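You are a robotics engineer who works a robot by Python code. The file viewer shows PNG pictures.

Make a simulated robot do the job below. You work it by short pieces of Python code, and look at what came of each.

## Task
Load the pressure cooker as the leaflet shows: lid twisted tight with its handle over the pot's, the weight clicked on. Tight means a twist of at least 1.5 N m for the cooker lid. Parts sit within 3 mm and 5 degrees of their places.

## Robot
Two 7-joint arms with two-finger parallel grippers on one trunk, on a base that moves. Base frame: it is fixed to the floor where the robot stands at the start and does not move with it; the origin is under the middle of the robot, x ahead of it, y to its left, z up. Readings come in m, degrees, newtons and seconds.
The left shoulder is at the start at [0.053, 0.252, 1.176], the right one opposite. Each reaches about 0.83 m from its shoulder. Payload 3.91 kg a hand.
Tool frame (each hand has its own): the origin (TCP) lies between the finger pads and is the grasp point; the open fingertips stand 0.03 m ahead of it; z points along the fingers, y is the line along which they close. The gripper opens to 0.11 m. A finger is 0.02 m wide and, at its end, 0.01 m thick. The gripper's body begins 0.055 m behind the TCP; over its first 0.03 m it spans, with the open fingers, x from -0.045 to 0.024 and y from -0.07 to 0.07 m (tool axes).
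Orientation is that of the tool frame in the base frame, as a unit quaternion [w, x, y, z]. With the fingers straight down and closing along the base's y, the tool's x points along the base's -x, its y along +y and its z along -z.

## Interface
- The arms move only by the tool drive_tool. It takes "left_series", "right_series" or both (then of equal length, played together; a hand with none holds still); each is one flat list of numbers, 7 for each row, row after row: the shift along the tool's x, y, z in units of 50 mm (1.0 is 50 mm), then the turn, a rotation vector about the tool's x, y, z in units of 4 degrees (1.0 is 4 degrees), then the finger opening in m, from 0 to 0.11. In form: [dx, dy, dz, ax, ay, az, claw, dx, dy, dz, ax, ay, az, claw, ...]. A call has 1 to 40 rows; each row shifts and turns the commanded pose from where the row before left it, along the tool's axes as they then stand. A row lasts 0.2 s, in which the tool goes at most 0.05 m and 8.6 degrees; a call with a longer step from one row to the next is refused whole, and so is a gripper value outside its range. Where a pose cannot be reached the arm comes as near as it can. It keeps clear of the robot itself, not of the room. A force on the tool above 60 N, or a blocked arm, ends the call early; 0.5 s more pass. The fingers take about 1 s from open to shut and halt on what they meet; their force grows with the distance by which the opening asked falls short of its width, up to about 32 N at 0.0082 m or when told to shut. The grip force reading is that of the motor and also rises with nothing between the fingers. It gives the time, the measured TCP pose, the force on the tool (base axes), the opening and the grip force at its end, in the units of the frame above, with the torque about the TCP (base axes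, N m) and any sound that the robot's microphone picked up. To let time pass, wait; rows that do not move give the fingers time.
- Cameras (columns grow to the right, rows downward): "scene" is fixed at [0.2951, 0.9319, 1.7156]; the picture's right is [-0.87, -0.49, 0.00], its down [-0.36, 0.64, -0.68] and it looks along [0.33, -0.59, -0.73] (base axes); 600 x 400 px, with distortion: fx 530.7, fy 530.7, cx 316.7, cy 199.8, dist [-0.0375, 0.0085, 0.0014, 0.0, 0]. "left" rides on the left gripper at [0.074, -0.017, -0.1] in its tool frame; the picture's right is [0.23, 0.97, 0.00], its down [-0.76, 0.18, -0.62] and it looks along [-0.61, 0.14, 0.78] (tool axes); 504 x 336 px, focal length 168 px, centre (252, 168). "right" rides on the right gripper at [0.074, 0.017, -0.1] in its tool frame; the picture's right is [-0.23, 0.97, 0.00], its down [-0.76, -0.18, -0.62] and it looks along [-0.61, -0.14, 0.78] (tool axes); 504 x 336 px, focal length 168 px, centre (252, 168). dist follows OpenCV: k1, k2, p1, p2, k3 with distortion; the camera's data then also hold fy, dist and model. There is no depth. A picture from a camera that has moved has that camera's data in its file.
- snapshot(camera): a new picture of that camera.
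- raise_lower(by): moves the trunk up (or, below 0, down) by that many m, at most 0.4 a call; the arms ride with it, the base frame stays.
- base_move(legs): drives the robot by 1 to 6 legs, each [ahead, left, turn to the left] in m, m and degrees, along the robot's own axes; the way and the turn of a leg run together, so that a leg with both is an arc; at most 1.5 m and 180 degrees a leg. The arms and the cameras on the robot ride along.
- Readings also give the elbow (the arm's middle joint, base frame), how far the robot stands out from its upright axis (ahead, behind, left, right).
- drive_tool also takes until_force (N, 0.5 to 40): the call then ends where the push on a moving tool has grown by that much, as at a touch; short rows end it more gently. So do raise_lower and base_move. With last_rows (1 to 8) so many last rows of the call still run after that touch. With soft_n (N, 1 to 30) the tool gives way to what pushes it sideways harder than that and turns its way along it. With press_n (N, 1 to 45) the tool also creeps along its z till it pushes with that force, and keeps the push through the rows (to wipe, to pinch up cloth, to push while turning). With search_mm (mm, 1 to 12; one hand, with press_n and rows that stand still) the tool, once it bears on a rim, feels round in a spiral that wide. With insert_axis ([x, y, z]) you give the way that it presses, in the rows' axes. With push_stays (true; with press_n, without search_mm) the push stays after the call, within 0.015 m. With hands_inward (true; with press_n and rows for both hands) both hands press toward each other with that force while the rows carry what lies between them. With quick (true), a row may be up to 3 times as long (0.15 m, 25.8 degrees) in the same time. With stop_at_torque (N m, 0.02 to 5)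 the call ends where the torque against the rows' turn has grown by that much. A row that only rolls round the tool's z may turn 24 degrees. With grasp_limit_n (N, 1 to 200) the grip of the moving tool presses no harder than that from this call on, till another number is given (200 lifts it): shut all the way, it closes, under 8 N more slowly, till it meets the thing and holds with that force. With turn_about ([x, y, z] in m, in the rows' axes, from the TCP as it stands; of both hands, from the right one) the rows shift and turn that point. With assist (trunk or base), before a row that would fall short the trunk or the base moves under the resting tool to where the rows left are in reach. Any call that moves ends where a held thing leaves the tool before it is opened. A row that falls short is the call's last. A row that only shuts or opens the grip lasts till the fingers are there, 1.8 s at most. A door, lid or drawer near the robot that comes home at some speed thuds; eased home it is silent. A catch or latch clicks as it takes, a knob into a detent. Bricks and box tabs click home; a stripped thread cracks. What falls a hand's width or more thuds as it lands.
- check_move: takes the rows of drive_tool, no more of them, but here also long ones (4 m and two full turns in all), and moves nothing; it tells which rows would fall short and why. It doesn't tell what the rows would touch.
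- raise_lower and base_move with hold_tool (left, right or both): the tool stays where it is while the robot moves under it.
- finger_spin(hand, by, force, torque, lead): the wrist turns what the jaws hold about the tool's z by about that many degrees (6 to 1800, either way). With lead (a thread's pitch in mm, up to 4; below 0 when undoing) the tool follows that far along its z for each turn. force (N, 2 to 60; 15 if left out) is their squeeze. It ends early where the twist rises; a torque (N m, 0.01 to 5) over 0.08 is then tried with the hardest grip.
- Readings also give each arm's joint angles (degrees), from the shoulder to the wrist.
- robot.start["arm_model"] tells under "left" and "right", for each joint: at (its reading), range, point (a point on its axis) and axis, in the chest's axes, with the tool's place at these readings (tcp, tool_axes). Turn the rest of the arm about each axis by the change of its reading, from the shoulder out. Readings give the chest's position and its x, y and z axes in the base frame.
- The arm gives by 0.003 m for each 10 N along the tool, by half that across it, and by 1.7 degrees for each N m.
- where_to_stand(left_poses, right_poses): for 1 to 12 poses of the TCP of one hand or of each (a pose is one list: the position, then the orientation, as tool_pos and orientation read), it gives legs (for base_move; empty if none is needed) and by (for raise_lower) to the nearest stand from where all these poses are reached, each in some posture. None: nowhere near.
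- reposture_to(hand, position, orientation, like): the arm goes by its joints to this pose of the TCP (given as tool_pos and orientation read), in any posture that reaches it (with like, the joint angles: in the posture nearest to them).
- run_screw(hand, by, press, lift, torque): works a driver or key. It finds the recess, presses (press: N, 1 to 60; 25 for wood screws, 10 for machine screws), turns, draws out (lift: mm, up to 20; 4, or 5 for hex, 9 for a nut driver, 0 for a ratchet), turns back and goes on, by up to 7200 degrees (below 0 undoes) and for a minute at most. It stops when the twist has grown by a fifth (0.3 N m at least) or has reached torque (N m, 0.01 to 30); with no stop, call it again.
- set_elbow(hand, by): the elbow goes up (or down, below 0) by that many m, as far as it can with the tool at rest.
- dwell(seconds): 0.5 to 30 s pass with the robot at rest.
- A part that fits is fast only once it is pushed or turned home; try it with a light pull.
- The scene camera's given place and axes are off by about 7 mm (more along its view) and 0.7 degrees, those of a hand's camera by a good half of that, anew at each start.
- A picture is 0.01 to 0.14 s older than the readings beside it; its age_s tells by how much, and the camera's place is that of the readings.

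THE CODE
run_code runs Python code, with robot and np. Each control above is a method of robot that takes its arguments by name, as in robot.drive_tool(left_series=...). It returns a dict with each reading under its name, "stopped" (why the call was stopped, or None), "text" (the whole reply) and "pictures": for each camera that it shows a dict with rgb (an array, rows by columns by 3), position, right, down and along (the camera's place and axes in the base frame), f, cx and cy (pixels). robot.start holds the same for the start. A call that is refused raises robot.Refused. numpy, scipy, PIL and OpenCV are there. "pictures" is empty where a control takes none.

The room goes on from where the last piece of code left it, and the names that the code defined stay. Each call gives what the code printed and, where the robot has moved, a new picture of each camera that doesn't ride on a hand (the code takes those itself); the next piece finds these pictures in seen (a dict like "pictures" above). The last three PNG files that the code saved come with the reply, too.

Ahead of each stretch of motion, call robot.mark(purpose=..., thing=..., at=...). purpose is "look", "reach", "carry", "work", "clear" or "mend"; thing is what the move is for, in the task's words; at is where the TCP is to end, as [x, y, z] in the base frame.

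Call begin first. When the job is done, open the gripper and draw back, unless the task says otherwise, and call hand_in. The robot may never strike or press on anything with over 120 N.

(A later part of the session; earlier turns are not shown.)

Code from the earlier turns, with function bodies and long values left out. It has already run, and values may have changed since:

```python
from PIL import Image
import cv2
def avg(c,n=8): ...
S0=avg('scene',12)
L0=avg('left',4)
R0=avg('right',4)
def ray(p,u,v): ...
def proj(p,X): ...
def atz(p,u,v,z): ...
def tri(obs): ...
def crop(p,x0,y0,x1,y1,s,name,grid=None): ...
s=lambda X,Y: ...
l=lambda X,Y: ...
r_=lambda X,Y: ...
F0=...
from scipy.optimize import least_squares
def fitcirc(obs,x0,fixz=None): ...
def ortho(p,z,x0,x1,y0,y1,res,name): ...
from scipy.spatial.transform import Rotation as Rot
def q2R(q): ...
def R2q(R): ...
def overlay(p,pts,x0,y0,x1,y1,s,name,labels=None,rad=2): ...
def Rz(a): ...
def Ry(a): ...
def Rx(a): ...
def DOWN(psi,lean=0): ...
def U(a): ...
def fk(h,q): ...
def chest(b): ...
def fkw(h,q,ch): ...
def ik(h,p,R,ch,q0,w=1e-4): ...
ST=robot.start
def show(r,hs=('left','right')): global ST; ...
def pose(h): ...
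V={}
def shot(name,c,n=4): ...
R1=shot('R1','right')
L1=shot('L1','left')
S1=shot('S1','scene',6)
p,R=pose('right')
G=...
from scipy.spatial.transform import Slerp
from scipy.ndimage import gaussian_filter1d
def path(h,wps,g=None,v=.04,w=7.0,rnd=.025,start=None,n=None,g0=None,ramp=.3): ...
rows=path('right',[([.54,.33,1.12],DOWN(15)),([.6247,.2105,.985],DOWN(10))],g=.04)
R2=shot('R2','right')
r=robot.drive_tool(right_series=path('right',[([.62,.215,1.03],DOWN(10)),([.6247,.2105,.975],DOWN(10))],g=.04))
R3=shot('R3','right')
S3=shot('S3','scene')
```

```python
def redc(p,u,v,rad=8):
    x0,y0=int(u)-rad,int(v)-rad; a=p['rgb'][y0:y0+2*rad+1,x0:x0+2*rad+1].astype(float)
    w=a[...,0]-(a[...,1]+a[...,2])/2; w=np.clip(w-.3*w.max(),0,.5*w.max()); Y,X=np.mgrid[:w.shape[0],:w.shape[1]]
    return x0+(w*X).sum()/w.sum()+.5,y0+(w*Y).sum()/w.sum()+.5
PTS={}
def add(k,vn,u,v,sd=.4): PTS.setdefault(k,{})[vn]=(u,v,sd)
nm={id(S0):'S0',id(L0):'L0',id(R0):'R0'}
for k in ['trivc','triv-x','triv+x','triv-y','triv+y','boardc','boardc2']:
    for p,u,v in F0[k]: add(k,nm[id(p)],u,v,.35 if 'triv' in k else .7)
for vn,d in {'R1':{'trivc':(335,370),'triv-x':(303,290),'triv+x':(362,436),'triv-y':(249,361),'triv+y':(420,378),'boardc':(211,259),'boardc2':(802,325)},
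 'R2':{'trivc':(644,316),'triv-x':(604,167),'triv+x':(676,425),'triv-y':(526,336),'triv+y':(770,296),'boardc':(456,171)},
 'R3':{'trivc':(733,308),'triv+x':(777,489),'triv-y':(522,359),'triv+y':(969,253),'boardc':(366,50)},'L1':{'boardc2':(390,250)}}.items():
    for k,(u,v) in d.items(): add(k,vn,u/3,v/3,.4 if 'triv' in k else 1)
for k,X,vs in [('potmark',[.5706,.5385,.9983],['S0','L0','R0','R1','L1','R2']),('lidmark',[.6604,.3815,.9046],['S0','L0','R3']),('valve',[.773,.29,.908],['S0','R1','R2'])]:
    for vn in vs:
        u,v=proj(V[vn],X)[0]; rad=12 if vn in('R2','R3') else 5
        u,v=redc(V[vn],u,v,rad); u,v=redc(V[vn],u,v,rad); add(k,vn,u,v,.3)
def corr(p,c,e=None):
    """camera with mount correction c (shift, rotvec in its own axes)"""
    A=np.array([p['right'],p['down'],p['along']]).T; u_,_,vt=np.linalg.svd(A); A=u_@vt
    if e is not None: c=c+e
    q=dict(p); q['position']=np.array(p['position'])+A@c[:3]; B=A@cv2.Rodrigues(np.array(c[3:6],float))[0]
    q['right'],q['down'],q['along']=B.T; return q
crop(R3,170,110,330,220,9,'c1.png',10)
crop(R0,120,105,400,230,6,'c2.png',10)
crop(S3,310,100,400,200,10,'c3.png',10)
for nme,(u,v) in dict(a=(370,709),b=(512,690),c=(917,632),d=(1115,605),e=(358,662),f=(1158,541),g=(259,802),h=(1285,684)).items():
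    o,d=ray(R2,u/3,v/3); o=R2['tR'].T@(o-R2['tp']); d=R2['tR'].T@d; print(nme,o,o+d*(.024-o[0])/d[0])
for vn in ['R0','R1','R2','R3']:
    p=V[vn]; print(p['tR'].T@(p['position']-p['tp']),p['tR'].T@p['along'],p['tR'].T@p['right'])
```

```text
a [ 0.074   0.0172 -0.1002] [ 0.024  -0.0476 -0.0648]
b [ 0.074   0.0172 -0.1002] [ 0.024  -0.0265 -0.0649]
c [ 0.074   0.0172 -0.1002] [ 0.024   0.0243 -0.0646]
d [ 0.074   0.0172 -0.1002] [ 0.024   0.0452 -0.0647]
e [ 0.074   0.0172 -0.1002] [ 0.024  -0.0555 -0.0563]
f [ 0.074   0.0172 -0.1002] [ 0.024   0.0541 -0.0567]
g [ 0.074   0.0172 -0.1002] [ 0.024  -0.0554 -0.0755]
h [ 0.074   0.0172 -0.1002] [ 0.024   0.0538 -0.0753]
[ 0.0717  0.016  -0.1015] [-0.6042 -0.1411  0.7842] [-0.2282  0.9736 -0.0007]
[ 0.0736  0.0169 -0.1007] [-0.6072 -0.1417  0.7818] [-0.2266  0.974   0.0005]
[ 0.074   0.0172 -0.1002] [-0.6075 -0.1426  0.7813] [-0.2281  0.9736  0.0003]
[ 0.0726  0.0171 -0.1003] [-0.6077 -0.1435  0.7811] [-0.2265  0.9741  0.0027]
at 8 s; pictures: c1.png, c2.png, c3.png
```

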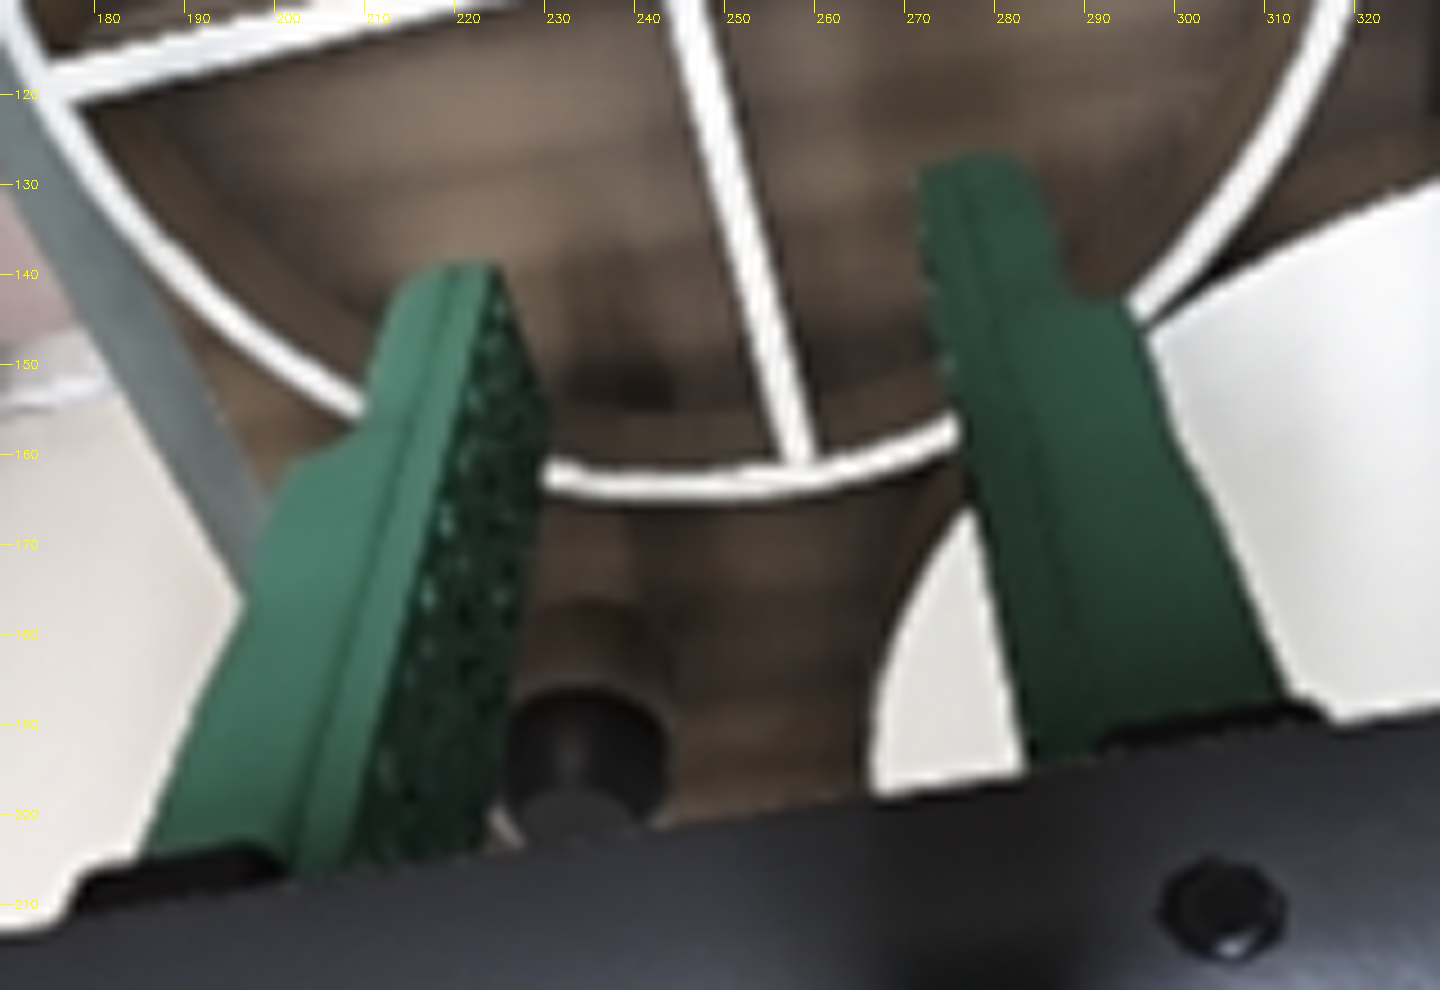

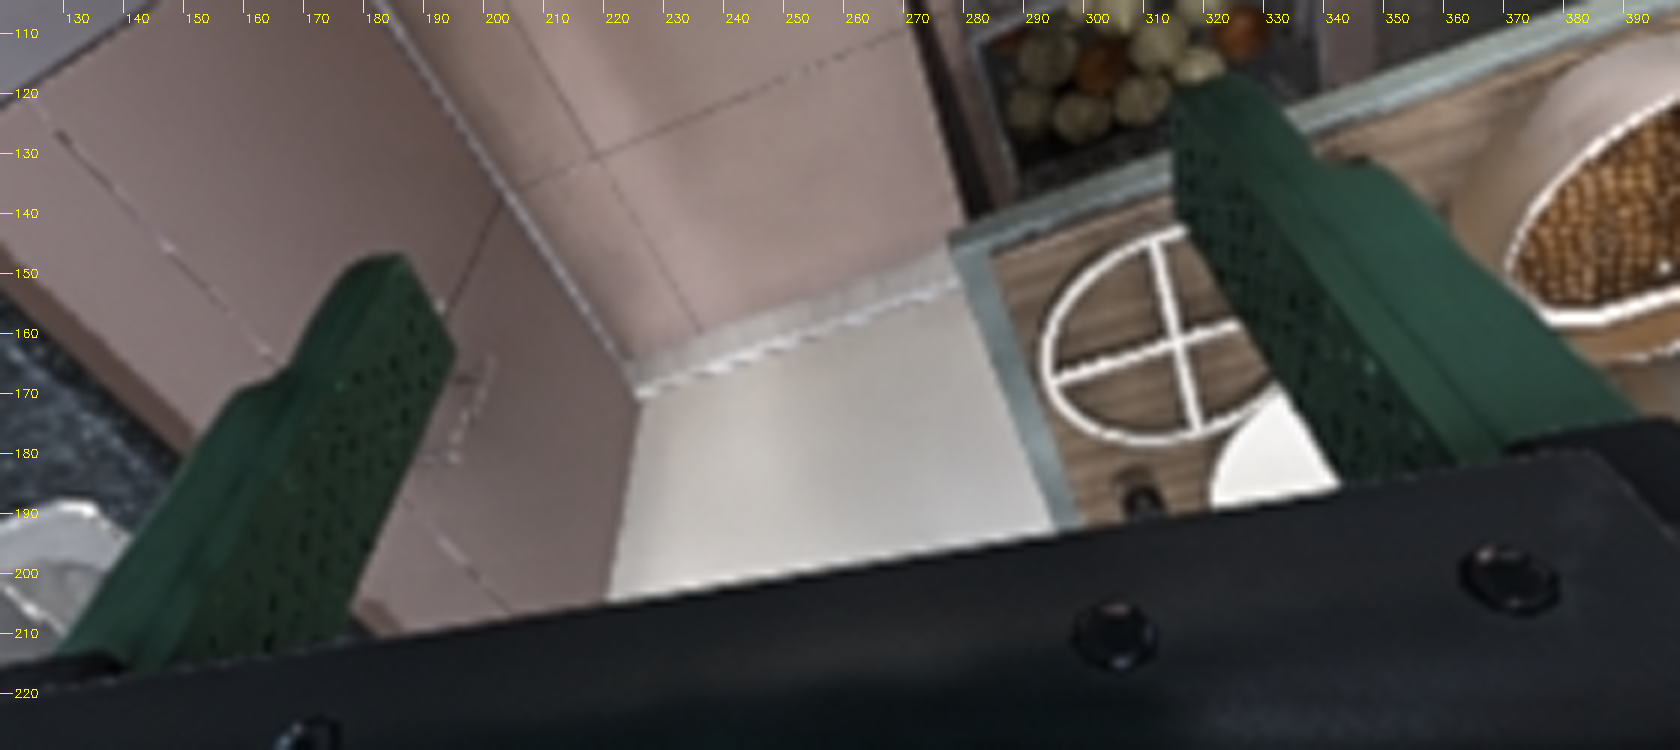

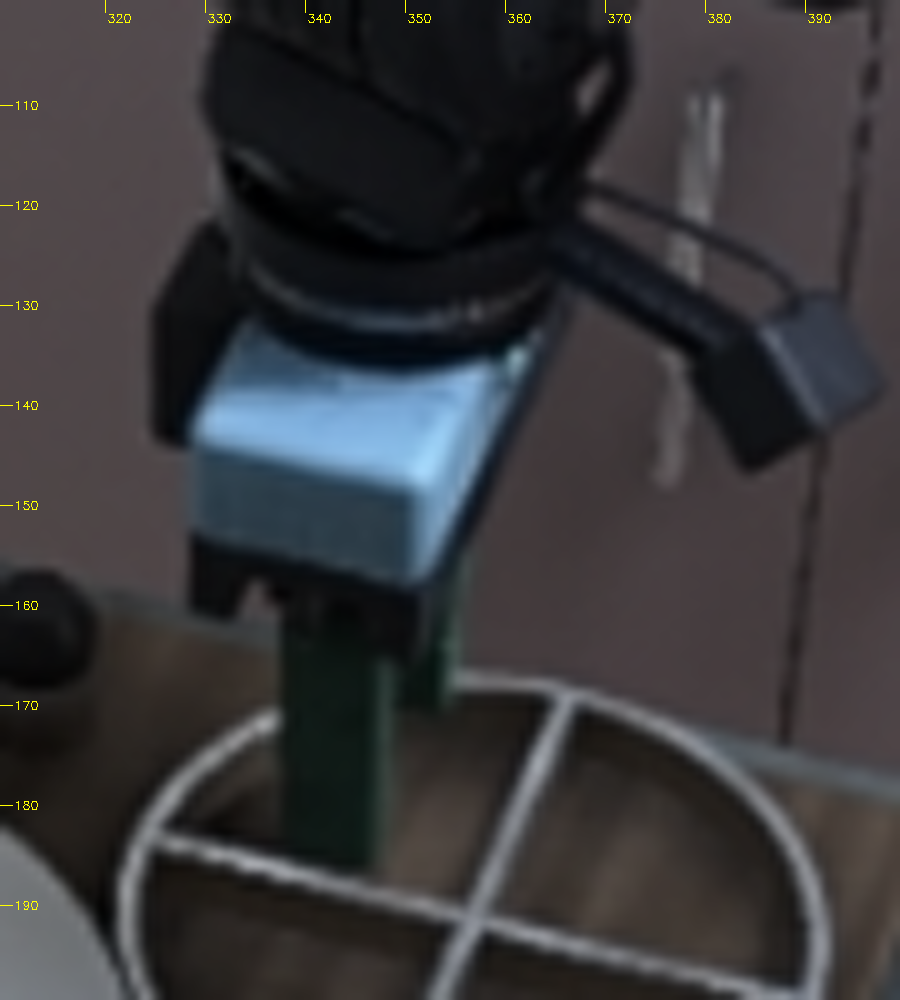

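```python
for i in range(2):
    r=robot.snapshot(camera='right'); print(r.keys(), r['pictures']['right']['position'],r['pictures']['right']['along'],r.get('right_tool_pos'))
print(R3['position'])
# nominal mount
def mount(c):
    sg=1 if c=='right' else -1
    al=np.array([-.607,-.1415*sg,.782]); al/=np.linalg.norm(al); ri=np.cross(al,[0,0,1.]); ri/=np.linalg.norm(ri); ri*=np.sign(ri[1])
    return dict(position=np.array([.0735,.0171*sg,-.1]),along=al,right=ri,down=np.cross(al,ri),f=167.6,cx=252.,cy=168.)
MR=mount('right'); ML=mount('left'); print(MR)
# gripper features seen by the right camera: (u,v), function of params
GF=[((170+499/9,110+262/9),lambda g:[g[0],-.0197-g[2],g[1]]),((170+552/9,110+405/9),lambda g:[-g[0],-.0197-g[2],g[1]]),((170+914/9,110+170/9),lambda g:[g[0],.0197+g[2],g[1]]),
((120+402/6,105+253/6),lambda g:[g[0],-.055-g[2],g[1]]),((120+458/6,105+353/6),lambda g:[-g[0],-.055-g[2],g[1]]),((270+318/7,60+425/7),lambda g:[g[0],.055+g[2],g[1]]),((270+321/7,60+548/7),lambda g:[-g[0],.055+g[2],g[1]]),
((358/3,662/3),lambda g:[g[3],-g[4],g[5]]),((1158/3,541/3),lambda g:[g[3],g[4],g[5]]),((259/3,802/3),lambda g:[g[3],-g[4],g[6]]),((1285/3,684/3),lambda g:[g[3],g[4],g[6]])]
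G0=np.array([.0095,.0295,0,.024,.054,-.055,-.075]); GS=np.array([.001,.001,.0005,.0006,.005,.0007,.005])
CIRC={}  # name -> dict(x0, obs=[(view,u,v,sd)])
def bundle(verbose=True):
    hv=sorted({vn for d in PTS.values() for vn in d if V[vn]['cam']!='scene'}|{o[0] for c in CIRC.values() for o in c['obs'] if V[o[0]]['cam']!='scene'})
    ks=list(PTS); cs=list(CIRC); ci={'scene':0,'left':1,'right':2}
    X0=[tri([(V[vn],u,v) for vn,(u,v,_) in PTS[k].items()])[0] for k in ks]
    x0=np.r_[np.zeros(18+6*len(hv)),G0,np.ravel(X0),np.ravel([CIRC[c]['x0'] for c in cs])]
    def un(x):
        c=x[:18].reshape(3,6); e=x[18:18+6*len(hv)].reshape(-1,6); i=18+6*len(hv)
        cams={vn:corr(p,c[ci[p['cam']]],e[hv.index(vn)] if vn in hv else None) for vn,p in V.items()}
        return c,e,cams,x[i:i+7],x[i+7:i+7+3*len(ks)].reshape(-1,3),x[i+7+3*len(ks):].reshape(-1,4)
    pre={}
    for c in cs:
        for vn in {o[0] for o in CIRC[c]['obs']}:
            p=V[vn]; A=np.array([p['right'],p['down'],p['along']]); oo=[o for o in CIRC[c]['obs'] if o[0]==vn]
            pre[c,vn]=(np.array([np.linalg.solve(A.T,ray(p,o[1],o[2])[1]) for o in oo]),np.array([o[3] for o in oo]))
    def f(x,rep=False):
        c,e,cams,g,X,CC=un(x)
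        res=[(c/np.array([[.006,.006,.009,.01,.01,.01],[.003]*3+[.006]*3,[.003]*3+[.006]*3])).ravel(),(e/np.array([.0006]*3+[.0015]*3)).ravel(),(g-G0)/GS]
        m=corr(MR,c[2]); res.append(((proj(m,np.array([fn(g) for _,fn in GF]))-np.array([a for a,_ in GF]))/.6).ravel())
        if rep: print('grip',res[-1].round(1))
        for k,P in zip(ks,X):
            rr=np.concatenate([(proj(cams[vn],P)[0]-[u,v])/sd for vn,(u,v,sd) in PTS[k].items()]); res.append(rr)
            if rep: print(k,P,rr.round(1))
        for k,C in zip(cs,CC):
            txt=''
            for (kk,vn),(D,sd) in pre.items():
                if kk!=k: continue
                p=cams[vn]; d=D@np.array([p['right'],p['down'],p['along']]); t=(C[2]-p['position'][2])/d[:,2]; P=p['position']+d*t[:,None]
                er=np.linalg.norm(P[:,:2]-C[:2],axis=1)-C[3]; res.append(er/(t/p['f']*1.2*sd)); txt+=' %s:%.1f/%.1f'%(vn,er.mean()*1e3,er.std()*1e3)
            if rep: print(k,C,txt)
        return np.concatenate(res)
    r=least_squares(f,x0,loss='soft_l1',f_scale=2,x_scale=.001)
    global CAL,CAM,PT,CI
    CAL,e,CAM,g,X,CC=un(r.x); PT=dict(zip(ks,X)); CI=dict(zip(cs,CC))
    if verbose: f(r.x,True); print(CAL,g); print('sd',np.sqrt(np.diag(np.linalg.inv(r.jac.T@r.jac)))[:18].reshape(3,6))
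bundle()
```

```text
dict_keys(['stopped', 'text', 'taken', 'pictures']) [0.5515 0.2163 1.0746] [ 0.6201 -0.0347 -0.7837] None
dict_keys(['stopped', 'text', 'taken', 'pictures']) [0.5515 0.2163 1.0746] [ 0.6201 -0.0347 -0.7837] None
[0.5515 0.2163 1.0746]
{'position': array([ 0.0735,  0.0171, -0.1   ]), 'along': array([-0.607 , -0.1415,  0.782 ]), 'right': array([-0.227 ,  0.9739,  0.    ]), 'down': array([-0.7616, -0.1775, -0.6233]), 'f': 167.6, 'cx': 252.0, 'cy': 168.0}
grip [ 0.4  0.1  0.7  1.1  0.6  0.7  1.2  0.1 -0.3 -2.   0.8 -1.2 -0.2  1.3 -0.8  1.4 -2.  -0.5  0.   0.1  0.5 -0.6]
trivc [0.6038 0.2068 0.9053] [ 0.3 -0.3 -0.4 -0.4  0.4  0.1  0.3 -0.6  0.9 -0.2 -0.3  0.4]
triv-x [0.5304 0.1949 0.9062] [-0.4  0.6  0.7  0.2 -0.7 -1.  -0.2  0.4]
triv+x [0.6779 0.2193 0.9048] [ 0.4 -1.1  0.8 -0.2 -0.4  0.   1.   0.4  0.1  0.1 -0.1 -0.2]
triv-y [0.6164 0.1336 0.907 ] [ 0.1 -0.9 -0.  -0.   1.2 -0.2 -0.1 -0.5 -0.   0.2]
triv+y [0.5911 0.2803 0.905 ] [-1.5  0.3  0.9 -0.2 -2.4  0.1 -0.6 -0.1  0.2 -0.3]
boardc [0.5351 0.1105 0.8863] [ 0.1  0.1  0.   0.6 -0.2 -0.3 -0.  -0.1  0.1  0.1]
boardc2 [0.4444 0.621  0.8865] [-0.   0.7  0.4  1.2 -0.2 -0.8 -1.4  1.3 -0.5 -0.8]
potmark [0.5688 0.5375 1.0008] [ 0.5 -0.5  0.5 -0.8 -0.4 -0.4  0.6 -0.2  0.   0.2  0.1  0.7]
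lidmark [0.659  0.3829 0.9094] [-0.   0.9 -3.1  1.4  0.1 -0.1]
valve [0.7708 0.292  0.9179] [ 0.2  0.2  0.2  0.3 -0.2  0.1]
[[ 0.0036  0.0014 -0.0069  0.0056 -0.0038 -0.0062]
 [ 0.0003  0.0002 -0.0008 -0.0013 -0.0011  0.002 ]
 [ 0.0004 -0.0001  0.0023  0.001   0.0046  0.0009]] [ 0.0088  0.0297  0.0003  0.0229  0.0536 -0.0552 -0.0736]
sd [[0.0036 0.0039 0.0039 0.0037 0.0034 0.0038]
 [0.0022 0.0021 0.0017 0.0039 0.0037 0.0026]
 [0.0003 0.0005 0.0009 0.0024 0.0019 0.0015]]
at 8 s; pictures: none, as the robot has not moved
```

```python
LOG=[ST]
def est(h,verbose=False):
    """mean of the tool reading, the hand camera's place and the joint angles"""
    p1,R1_=np.array(ST[h+'_tool_pos']),q2R(ST[h+'_orientation'])
    c=robot.snapshot(camera=h)['pictures'][h]; m=mount(h)
    R2_=Rot.from_matrix(np.array([c['right'],c['down'],c['along']]).T@np.array([m['right'],m['down'],m['along']])).as_matrix(); p2=c['position']-R2_@m['position']
    p3,R3_,_=fkw(h,ST[h+'_joint angles'],(np.array(ST['chest position']),np.array(ST['chest axes']).T))
    if verbose: print('read',p1,'cam',p2,'fk',p3, np.degrees(Rot.from_matrix(R2_@R1_.T).as_rotvec()),np.degrees(Rot.from_matrix(R3_@R1_.T).as_rotvec()),ST['chest position'])
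    return (p1+p2+p3)/3,Rot.from_matrix(np.array([R1_,R2_,R3_])).mean().as_matrix()
e0=est('right',True)
tg=np.array([.6038,.2068,.921])+.018*U(9.6)
rows=path('right',[(tg,DOWN(9.6))],g=.025,v=.02,start=e0)
r=robot.drive_tool(right_series=rows); show(r,['right']); LOG.append(r); print(tg); est('right',True)
R4=shot('R4','right')
r=robot.drive_tool(right_series=[0,0,0,0,0,0,0.0]); show(r,['right']); LOG.append(r); est('right',True)
R5=shot('R5','right'); S5=shot('S5','scene')
crop(R4,0,0,504,336,3,'c1.png');crop(R5,0,0,504,336,3,'c2.png')
```

```text
read [0.6256 0.2122 0.974 ] cam [0.6266 0.2121 0.9744] fk [0.6264 0.2109 0.9735] [-0.1598 -0.0755  0.0302] [-0.1227 -0.0644  0.0346] [0.1686, 0.3792, 1.1831]
t 9.6 stopped: None
right [0.6226 0.2099 0.9223] yaw 9.6 z [ 0.002   0.0002 -1.    ] F [-0.3, -0.7, 0.2] T [0.02, -0.01, 0.01] w 0.025 g 0.3 q [97.1, 83.9, -86.7, 131.1, -99.5, 81.7, -111.6] el [0.5286, -0.0801, 1.1588]
{"right joints allow a turn about the tool's z of": [280.0, -60.0]} chest axes: [[0.7985, 0.4622, -0.3857], [-0.501, 0.8654, 0.0], [0.3338, 0.1933, 0.9226]]
[0.6215 0.2098 0.921 ]
read [0.6226 0.2099 0.9223] cam [0.6224 0.211  0.922 ] fk [0.6232 0.2096 0.9216] [ 0.235  -0.0281 -0.2785] [ 0.1654 -0.1014 -0.1451] [0.1686, 0.3793, 1.1831]
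t 10.1 stopped: None
right [0.6226 0.2096 0.9222] yaw 9.6 z [ 0.002   0.0002 -1.    ] F [-0.8, -0.3, -0.4] T [0.01, -0.02, -0.03] w 0.0032 g 31.9 q [97.1, 83.9, -86.7, 131.1, -99.5, 81.7, -111.6] el [0.5286, -0.0801, 1.1588]
{'left_mean force': [-0.03, -0.05, 0.01], 'right_mean force': [0.45, -0.13, 0.26], "right joints allow a turn about the tool's z of": [280.0, -60.0]} chest axes: [[0.7984, 0.4623, -0.3858], [-0.501, 0.8654, 0.0001], [0.3339, 0.1932, 0.9226]]
read [0.6226 0.2096 0.9222] cam [0.6224 0.2108 0.922 ] fk [0.6232 0.2095 0.9214] [ 0.1953 -0.0228 -0.2634] [ 0.1703 -0.0939 -0.143 ] [0.1687, 0.3791, 1.183]
at 10 s; pictures: scene, c1.png, c2.png
```

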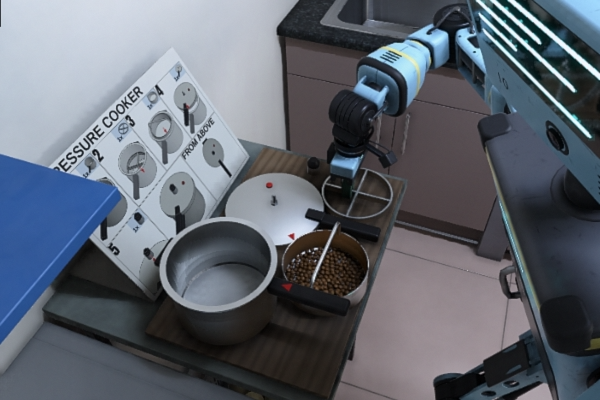

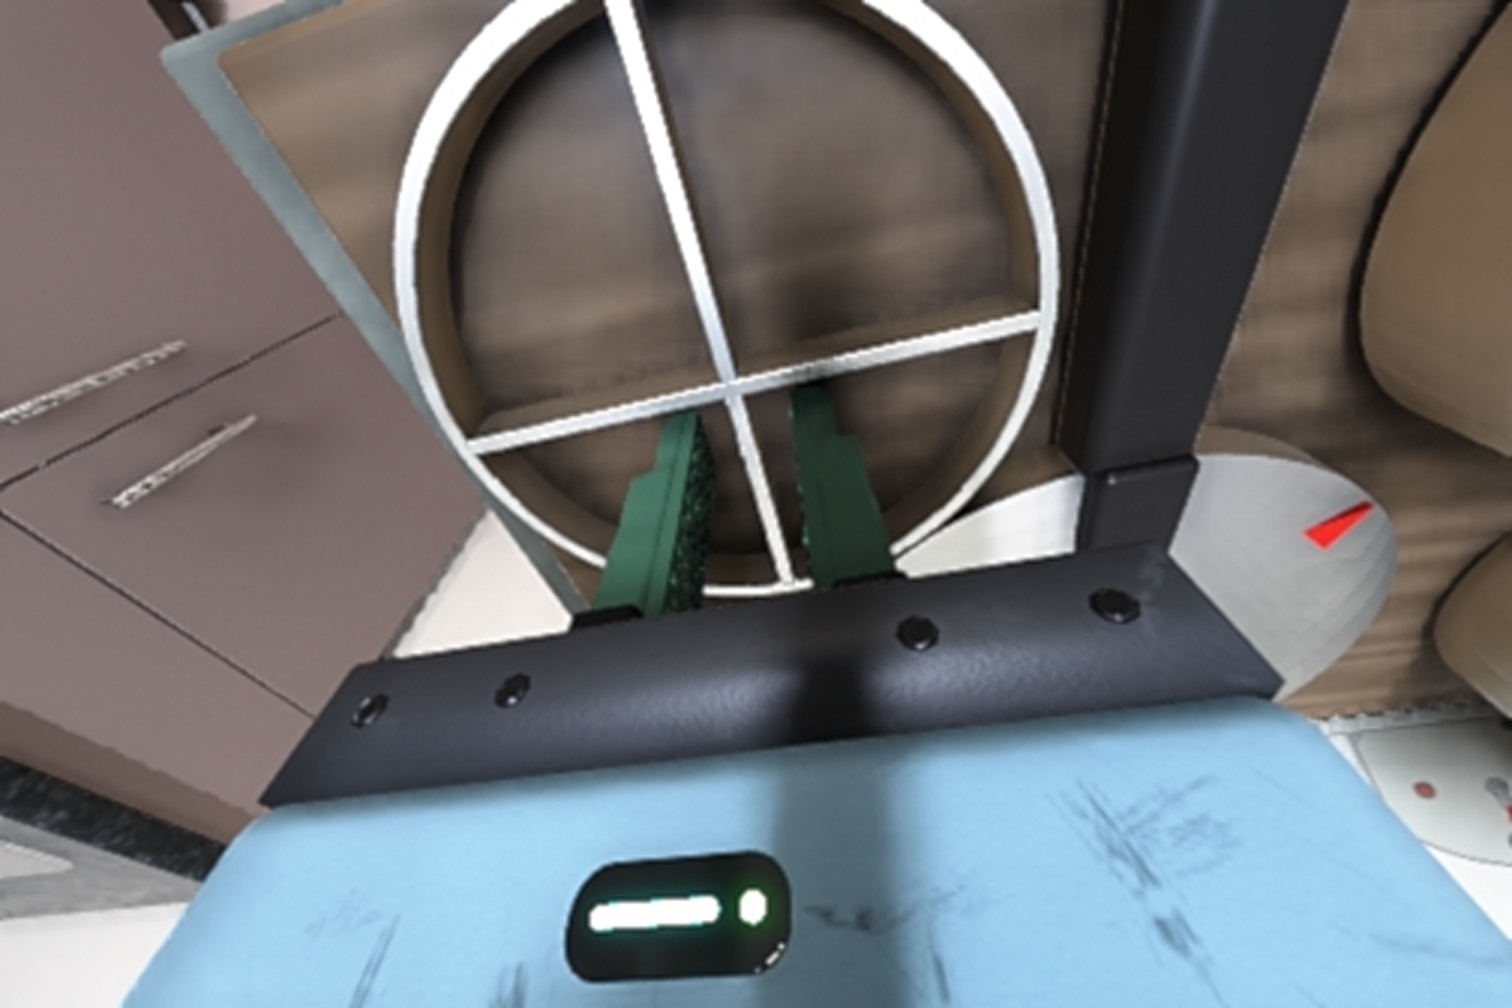

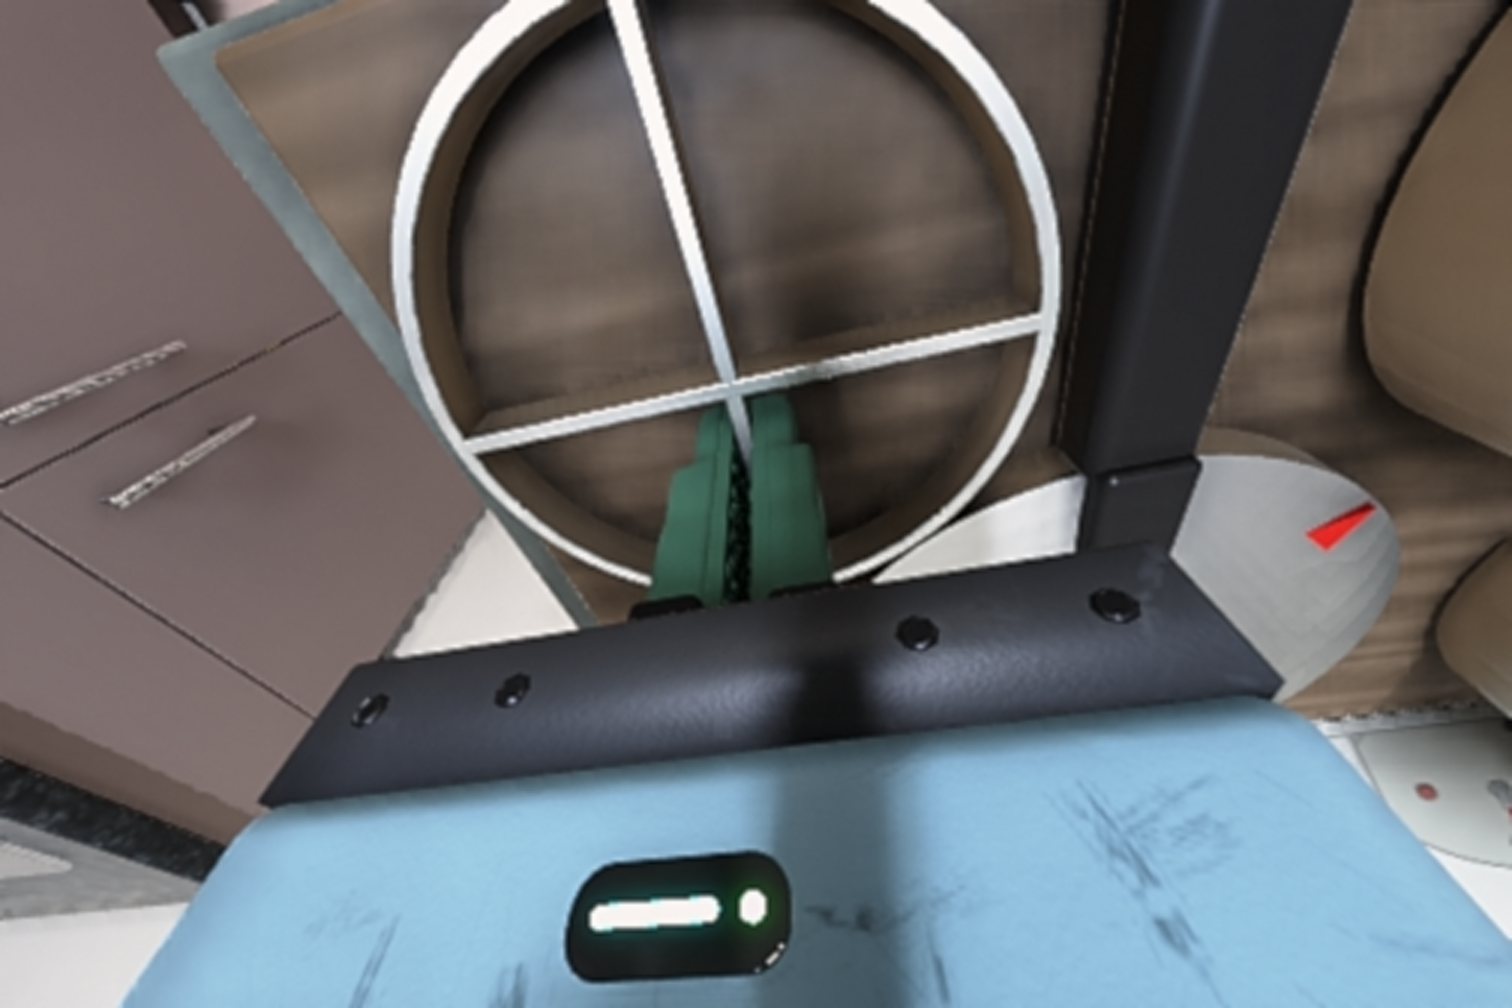

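```python
def go(h,wps,g,kw={},**k):
    rows=path(h,wps,g=g,start=est(h),**k)
    r=robot.drive_tool(**{h+'_series':rows},**kw); show(r,[h]); LOG.append(r); print('aim',np.array(wps[-1][0]),'est',est(h)[0]); return r
tg=np.array([.686,.5585,1.075])+.019*U(9.6)
robot.mark(purpose='carry',thing='trivet',at=[float(tg[0]),float(tg[1]),0.926])
wps=[([.6215,.209,1.02],DOWN(9.6)),([.665,.36,1.095],DOWN(9.6)),(tg,DOWN(9.6))]
print(robot.check_move(right_series=path('right',wps,g=0,g0=0))['text'])
go('right',wps,0,g0=0,rnd=.04)
R6=shot('R6','right'); S6=shot('S6','scene'); L6=shot('L6','left')
crop(R6,0,0,504,336,3,'c1.png');crop(S6,120,130,400,370,5,'c2.png')
```

```text
every row is in reach
t 13.5 stopped: None
right [0.7064 0.5615 1.0751] yaw 9.4 z [-0.0003  0.004  -1.    ] F [-0.6, 0.8, -1.4] T [0.03, -0.04, 0.01] w 0.0031 g 32.2 q [119.1, 18.4, -84.5, 68.7, -87.1, 99.1, -108.5] el [0.6274, 0.2689, 1.2155]
{"right joints allow a turn about the tool's z of": [280.0, -60.0]} chest axes: [[0.798, 0.462, -0.3869], [-0.501, 0.8654, 0.0001], [0.3349, 0.1938, 0.9221]]
aim [0.7047 0.5617 1.075 ] est [0.7062 0.5614 1.0749]
at 13 s; pictures: scene, c1.png, c2.png
```

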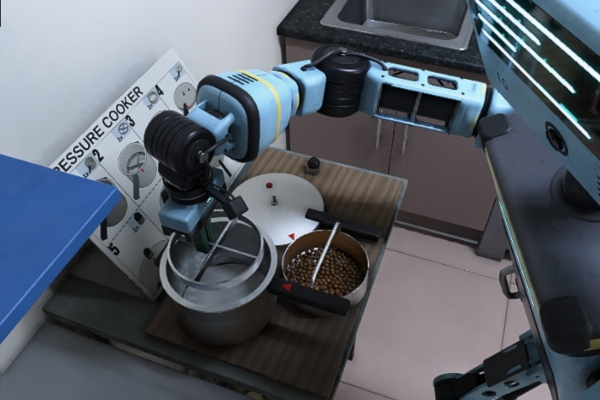

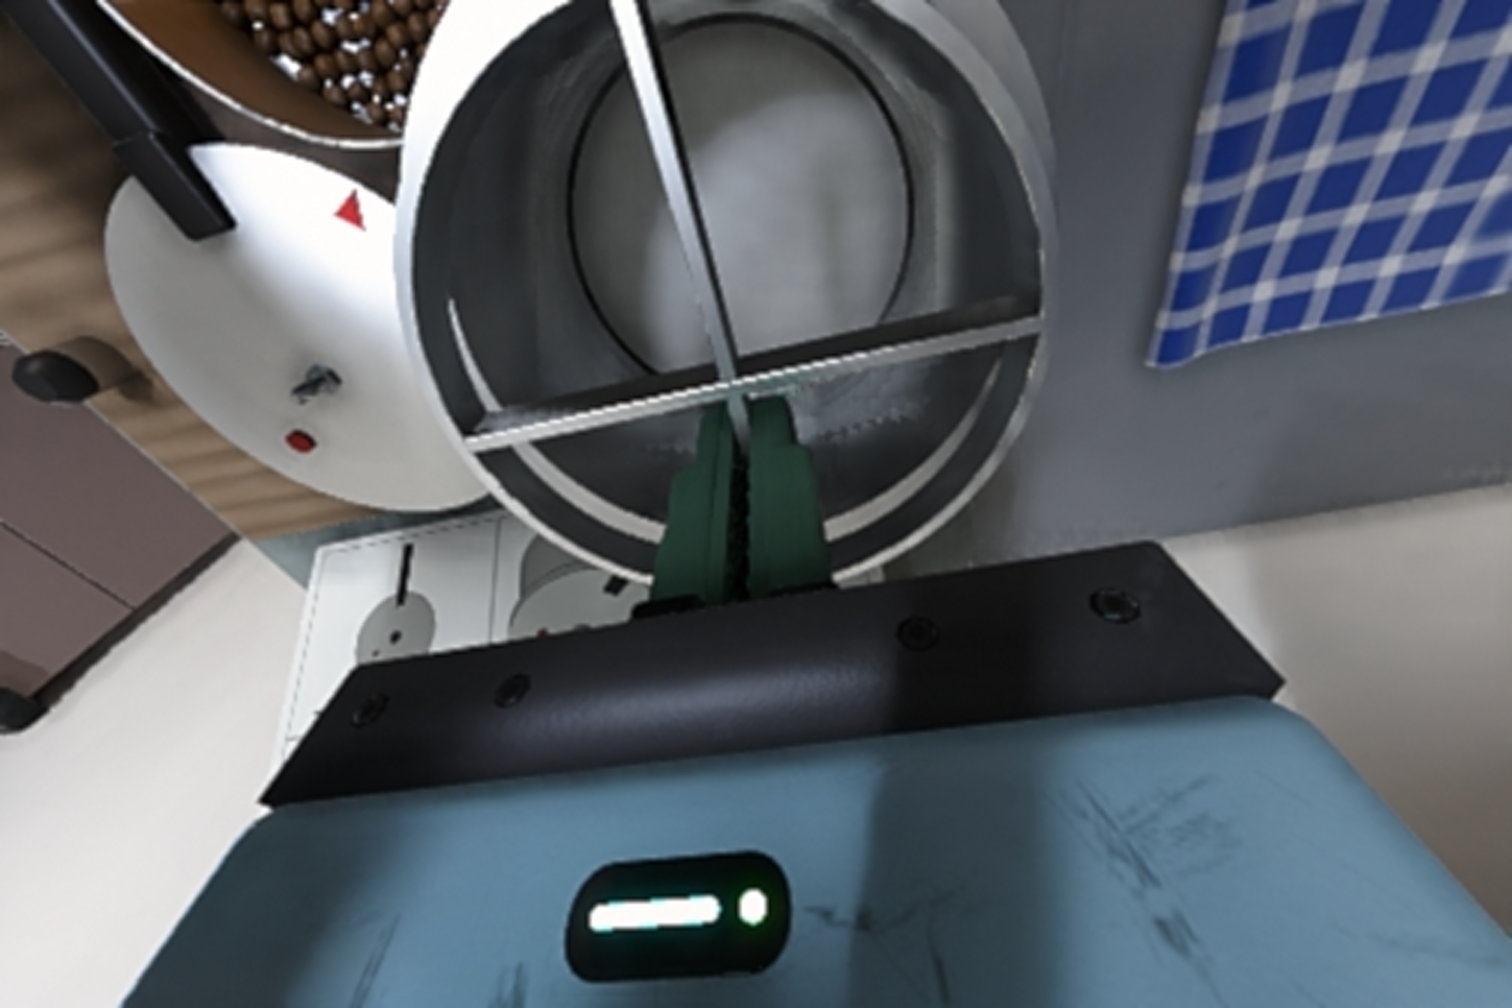

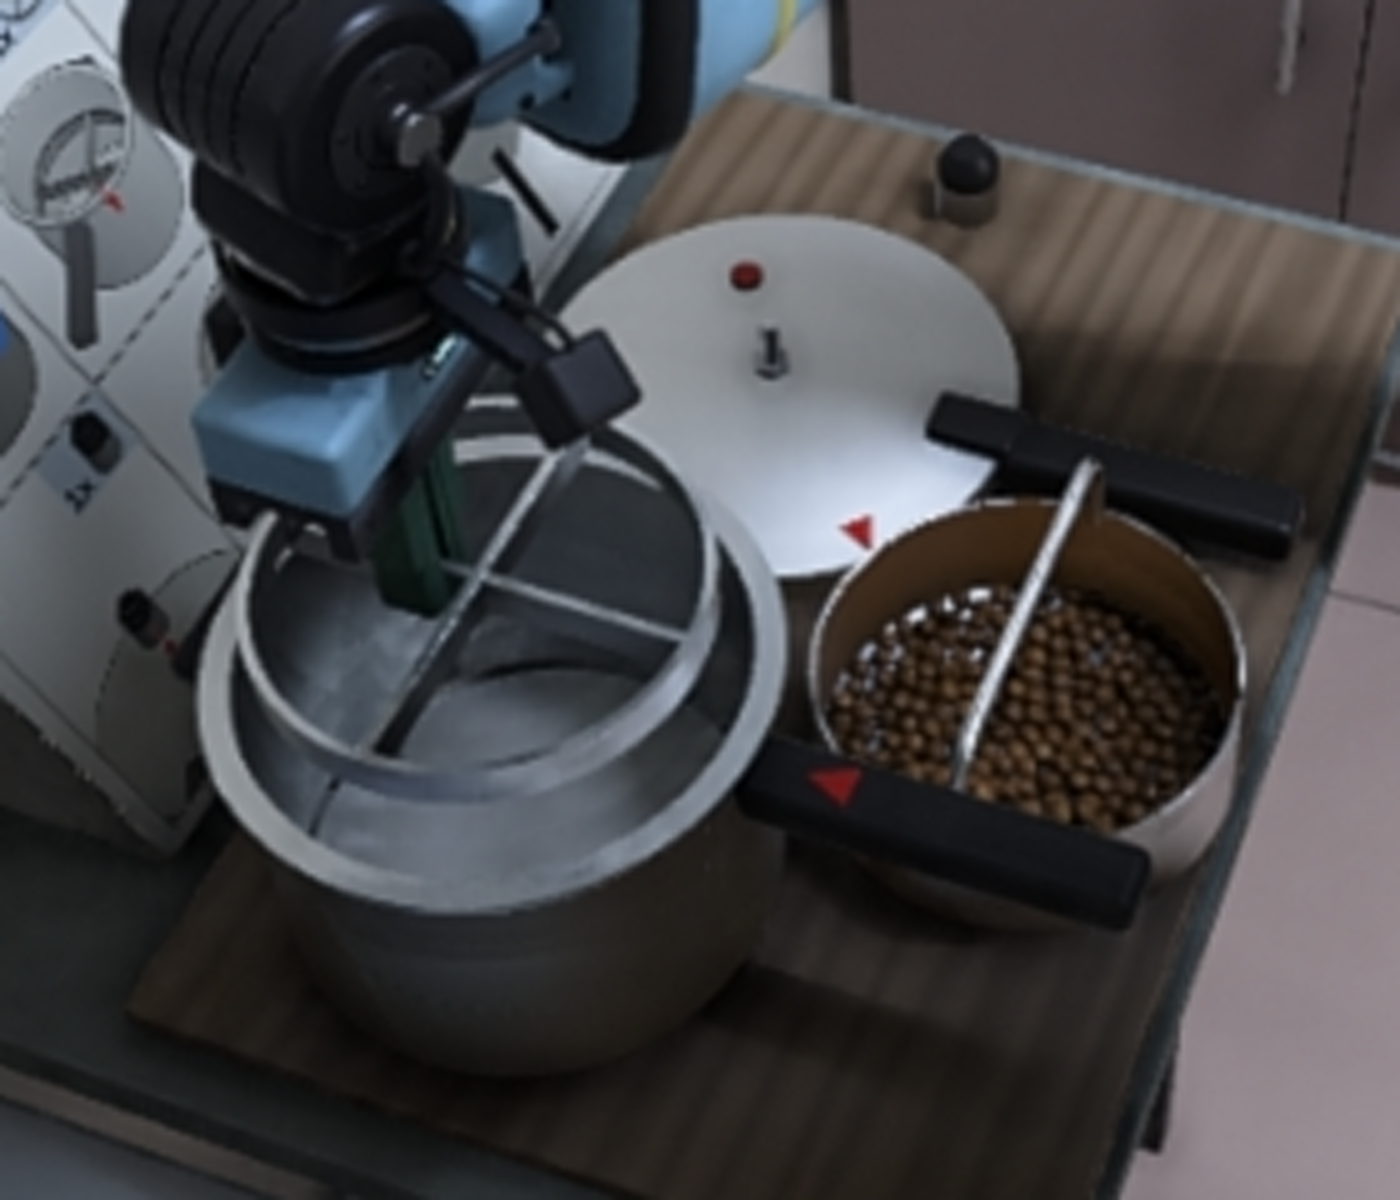

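```python
from scipy.ndimage import map_coordinates
ci={'scene':0,'left':1,'right':2}
def cam(vn): return CAM[vn] if vn in CAM else corr(V[vn],CAL[ci[V[vn]['cam']]])
def edges(vn,C,angs,pol,win=2.5):
    """pol: +1 brighter outward, -1 darker outward, 0 either, 2 bright ridge, -2 dark ridge"""
    p=cam(vn); g=(p['rgb'].astype(float).mean(2)/255)**1.0; out=[]
    for a in angs:
        c=np.array(C[:3]); uv=proj(p,[c+C[3]*U(a),c+C[3]*U(a+.5),c+(C[3]+.001)*U(a)])
        t=uv[1]-uv[0]; n=np.array([t[1],-t[0]])/np.linalg.norm(t); n*=np.sign(n@(uv[2]-uv[0])); t/=np.linalg.norm(t)
        if not(4<uv[0,0]<g.shape[1]-4 and 4<uv[0,1]<g.shape[0]-4): continue
        ss=np.arange(-win-2,win+2.01,.1)
        pr=np.mean([map_coordinates(g,((uv[0]+k*t+ss[:,None]*n)-.5)[:,::-1].T,order=1) for k in(-1,-.5,0,.5,1)],0)
        sc=gaussian_filter1d(pr,5,order=1)*10
        sc=np.abs(sc) if pol==0 else sc*pol if abs(pol)==1 else -gaussian_filter1d(pr,8,order=2)*pol*50
        i=20+np.argmax(sc[20:-20])
        if i in(20,len(ss)-21) or sc[i]<.015: continue
        out.append(uv[0]+ss[i]*n)
    return np.array(out)
def addc(k,x0,vn,rngs,pol,win=2.5,step=6):
    c=CIRC.setdefault(k,dict(x0=np.array(x0),obs=[])); c['obs']=[o for o in c['obs'] if o[0]!=vn]
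    E=edges(vn,x0,np.concatenate([np.arange(a,b,step) for a,b in rngs]),pol,win)
    c['obs']+=[(vn,u,v,.7) for u,v in E]
def viewobs(vns,name):
    ims=[]
    for vn in vns:
        im=cv2.resize(V[vn]['rgb'],None,fx=2,fy=2,interpolation=cv2.INTER_CUBIC)
        for c in CIRC.values():
            for o in c['obs']:
                if o[0]==vn: cv2.circle(im,(int(o[1]*2),int(o[2]*2)),1,(255,0,255),-1)
        ims.append(im[:672,:1008] if V[vn]['cam']!='scene' else im[100:772,:1008])
    if len(ims)%2: ims.append(ims[0]*0)
    Image.fromarray(np.vstack([np.hstack(ims[i:i+2]) for i in range(0,len(ims),2)])).save(name)
for k,(u,v) in {'trivc':(730,389),'triv+x':(789,586),'triv-y':(466,449),'triv+y':(1048,320),'boardc':(216,55)}.items(): add(k,'R4',u/3,v/3,.4 if 'triv' in k else 1.2)
for k,vn,u,v in [('lidmark','R6',352,213),('valve','R6',300,441)]: add(k,vn,*redc(V[vn],u/3,v/3,12),.35)
PO=[.686,.5585,1.015,.0945]; PI=[.686,.5585,1.015,.084]
addc('po',PO,'S0',[(30,175),(205,260)],-1); addc('pi',PI,'S0',[(0,360)],1)
addc('po',PO,'R1',[(80,330)],-1); addc('pi',PI,'R1',[(75,330)],1,1.5)
addc('po',PO,'L1',[(80,220)],-1); addc('pi',PI,'L1',[(-30,230)],1)
addc('pi',PI,'R6',[(28,70),(-80,-10)],1,4)
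addc('pi',PI,'R0',[(-60,20),(90,180)],1)
addc('pb',[.686,.5585,.892,.082],'R6',[(60,315)],-2,4)
LC=[.7305,.331,.909,.0995]
addc('lid',LC,'S0',[(255,395),(150,175)],-1); addc('lid',LC,'R6',[(215,390),(125,175)],-1,4); addc('lid',LC,'R2',[(240,400),(160,180)],-1,3); addc('lid',LC,'R1',[(240,340)],-1); addc('lid',LC,'R3',[(100,150),(205,220),(245,265)],-1,4)
bundle(); viewobs(['S0','R1','L1','R6'],'c1.png')
```

```text
grip [ 0.4  0.1  0.8  1.1  0.6  0.7  1.2  0.2 -0.2 -1.9  0.8 -1.3 -0.1  1.2 -0.7  1.6 -2.  -0.7  0.1  0.4  0.5 -0.8]
trivc [0.6038 0.2065 0.9045] [ 0.2 -0.4 -0.3 -0.7  0.3  0.2  0.4 -0.6  0.5 -0.2 -1.1  0.4  0.7  0. ]
triv-x [0.5303 0.1949 0.9055] [-0.3  0.5  0.7  0.2 -0.4 -1.  -0.3  0.4]
triv+x [0.6777 0.2192 0.9044] [ 0.2 -0.9  1.  -0.4 -0.1  0.1  1.1  0.3  0.  -0.  -0.1 -0.5 -0.2  0.3]
triv-y [0.6167 0.133  0.9046] [-0.4 -0.1 -0.5 -0.5  2.3 -0.5  0.2 -0.8  0.8 -0.4 -1.2  1. ]
triv+y [0.5913 0.2803 0.9051] [-1.9 -0.1  1.1  0.1 -2.4  0.5 -0.6  0.3  0.3  0.2 -0.1 -0.9]
boardc [0.5345 0.1109 0.8868] [ 0.4 -0.4  0.3  0.7 -0.3 -0.3 -0.2 -0.3 -0.3 -0.4  0.7  0.3]
boardc2 [0.4449 0.6207 0.8867] [ 0.2  0.9  0.4  1.3 -0.2 -0.6 -1.6  1.4 -0.6 -0.7]
potmark [0.5689 0.5371 1.0008] [ 0.1 -0.   0.3 -0.7 -0.1 -0.2  0.1 -0.3 -0.1  0.1  0.1  0.5]
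lidmark [0.6589 0.3821 0.9098] [ 0.4  0.1 -3.6  1.6  0.   0.2  0.7 -0.7]
valve [0.7703 0.2917 0.9186] [ 0.  -0.3 -0.3  0.6 -0.2  0.9  0.5 -1.7]
po [0.6887 0.5574 1.0147 0.0966]  L1:-0.4/0.3 S0:-0.1/0.3 R1:0.2/1.2
pi [0.6883 0.5579 1.0151 0.0856]  R0:0.3/2.0 R1:-0.5/0.4 L1:-0.0/0.5 R6:-0.2/1.1 S0:0.1/0.3
pb [0.7147 0.5534 0.7639 0.1236]  R6:-0.0/0.4
lid [0.7329 0.3312 0.9063 0.1019]  R3:0.0/0.1 R1:0.0/0.4 R6:-0.1/0.5 S0:-0.5/1.3 R2:0.6/1.5
[[ 0.0053  0.0007 -0.0047  0.005  -0.0051 -0.0027]
 [ 0.001   0.0004 -0.0004 -0.0007 -0.0025  0.0021]
 [ 0.0005  0.      0.0024  0.0019  0.0038  0.002 ]] [ 0.0088  0.0298  0.0003  0.0229  0.0536 -0.0552 -0.0736]
sd [[0.0025 0.0023 0.0023 0.0022 0.0024 0.0025]
 [0.0019 0.0019 0.0016 0.0033 0.0032 0.0024]
 [0.0003 0.0005 0.0009 0.0018 0.0014 0.0013]]
at 13 s; pictures: none, as the robot has not moved
```

```python
pb=CIRC.pop('pb')
for z in [.888,.892,.896]: print(fitcirc([(cam('R6'),o[1],o[2]) for o in pb['obs']],[.688,.558,z,.08],fixz=z)[0])
viewobs(['S0','R1','L1','R6'],'d1.png')
p,R=est('right'); print(p,R)
m=corr(MR,CAL[2])
def intool(u,v,z,m=None):
    m=m or corr(MR,CAL[2]); return atz(m,u,v,z)
for u,v in [(733,387),(464,446),(1048,320)]: print(intool(u/3,v/3,.0168))
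print(tri([(cam('R6'),733/3,387/3),(cam('S6'),120+482/5,130+574/5)]))
```

```text
[0.6899 0.5574 0.888  0.0861]
[0.6891 0.5576 0.892  0.0849]
[0.6883 0.5577 0.896  0.0837]
[0.7062 0.5614 1.0749] [[-0.9865 -0.1638 -0.0003]
 [-0.1638  0.9865  0.0022]
 [-0.0001  0.0022 -1.    ]]
[ 0.02   -0.0001  0.0168]
[ 0.02   -0.0742  0.0168]
[0.0196 0.0736 0.0168]
(array([0.6853, 0.5585, 1.0603]), [0.0003, 0.0003])
at 13 s; pictures: none, as the robot has not moved
```

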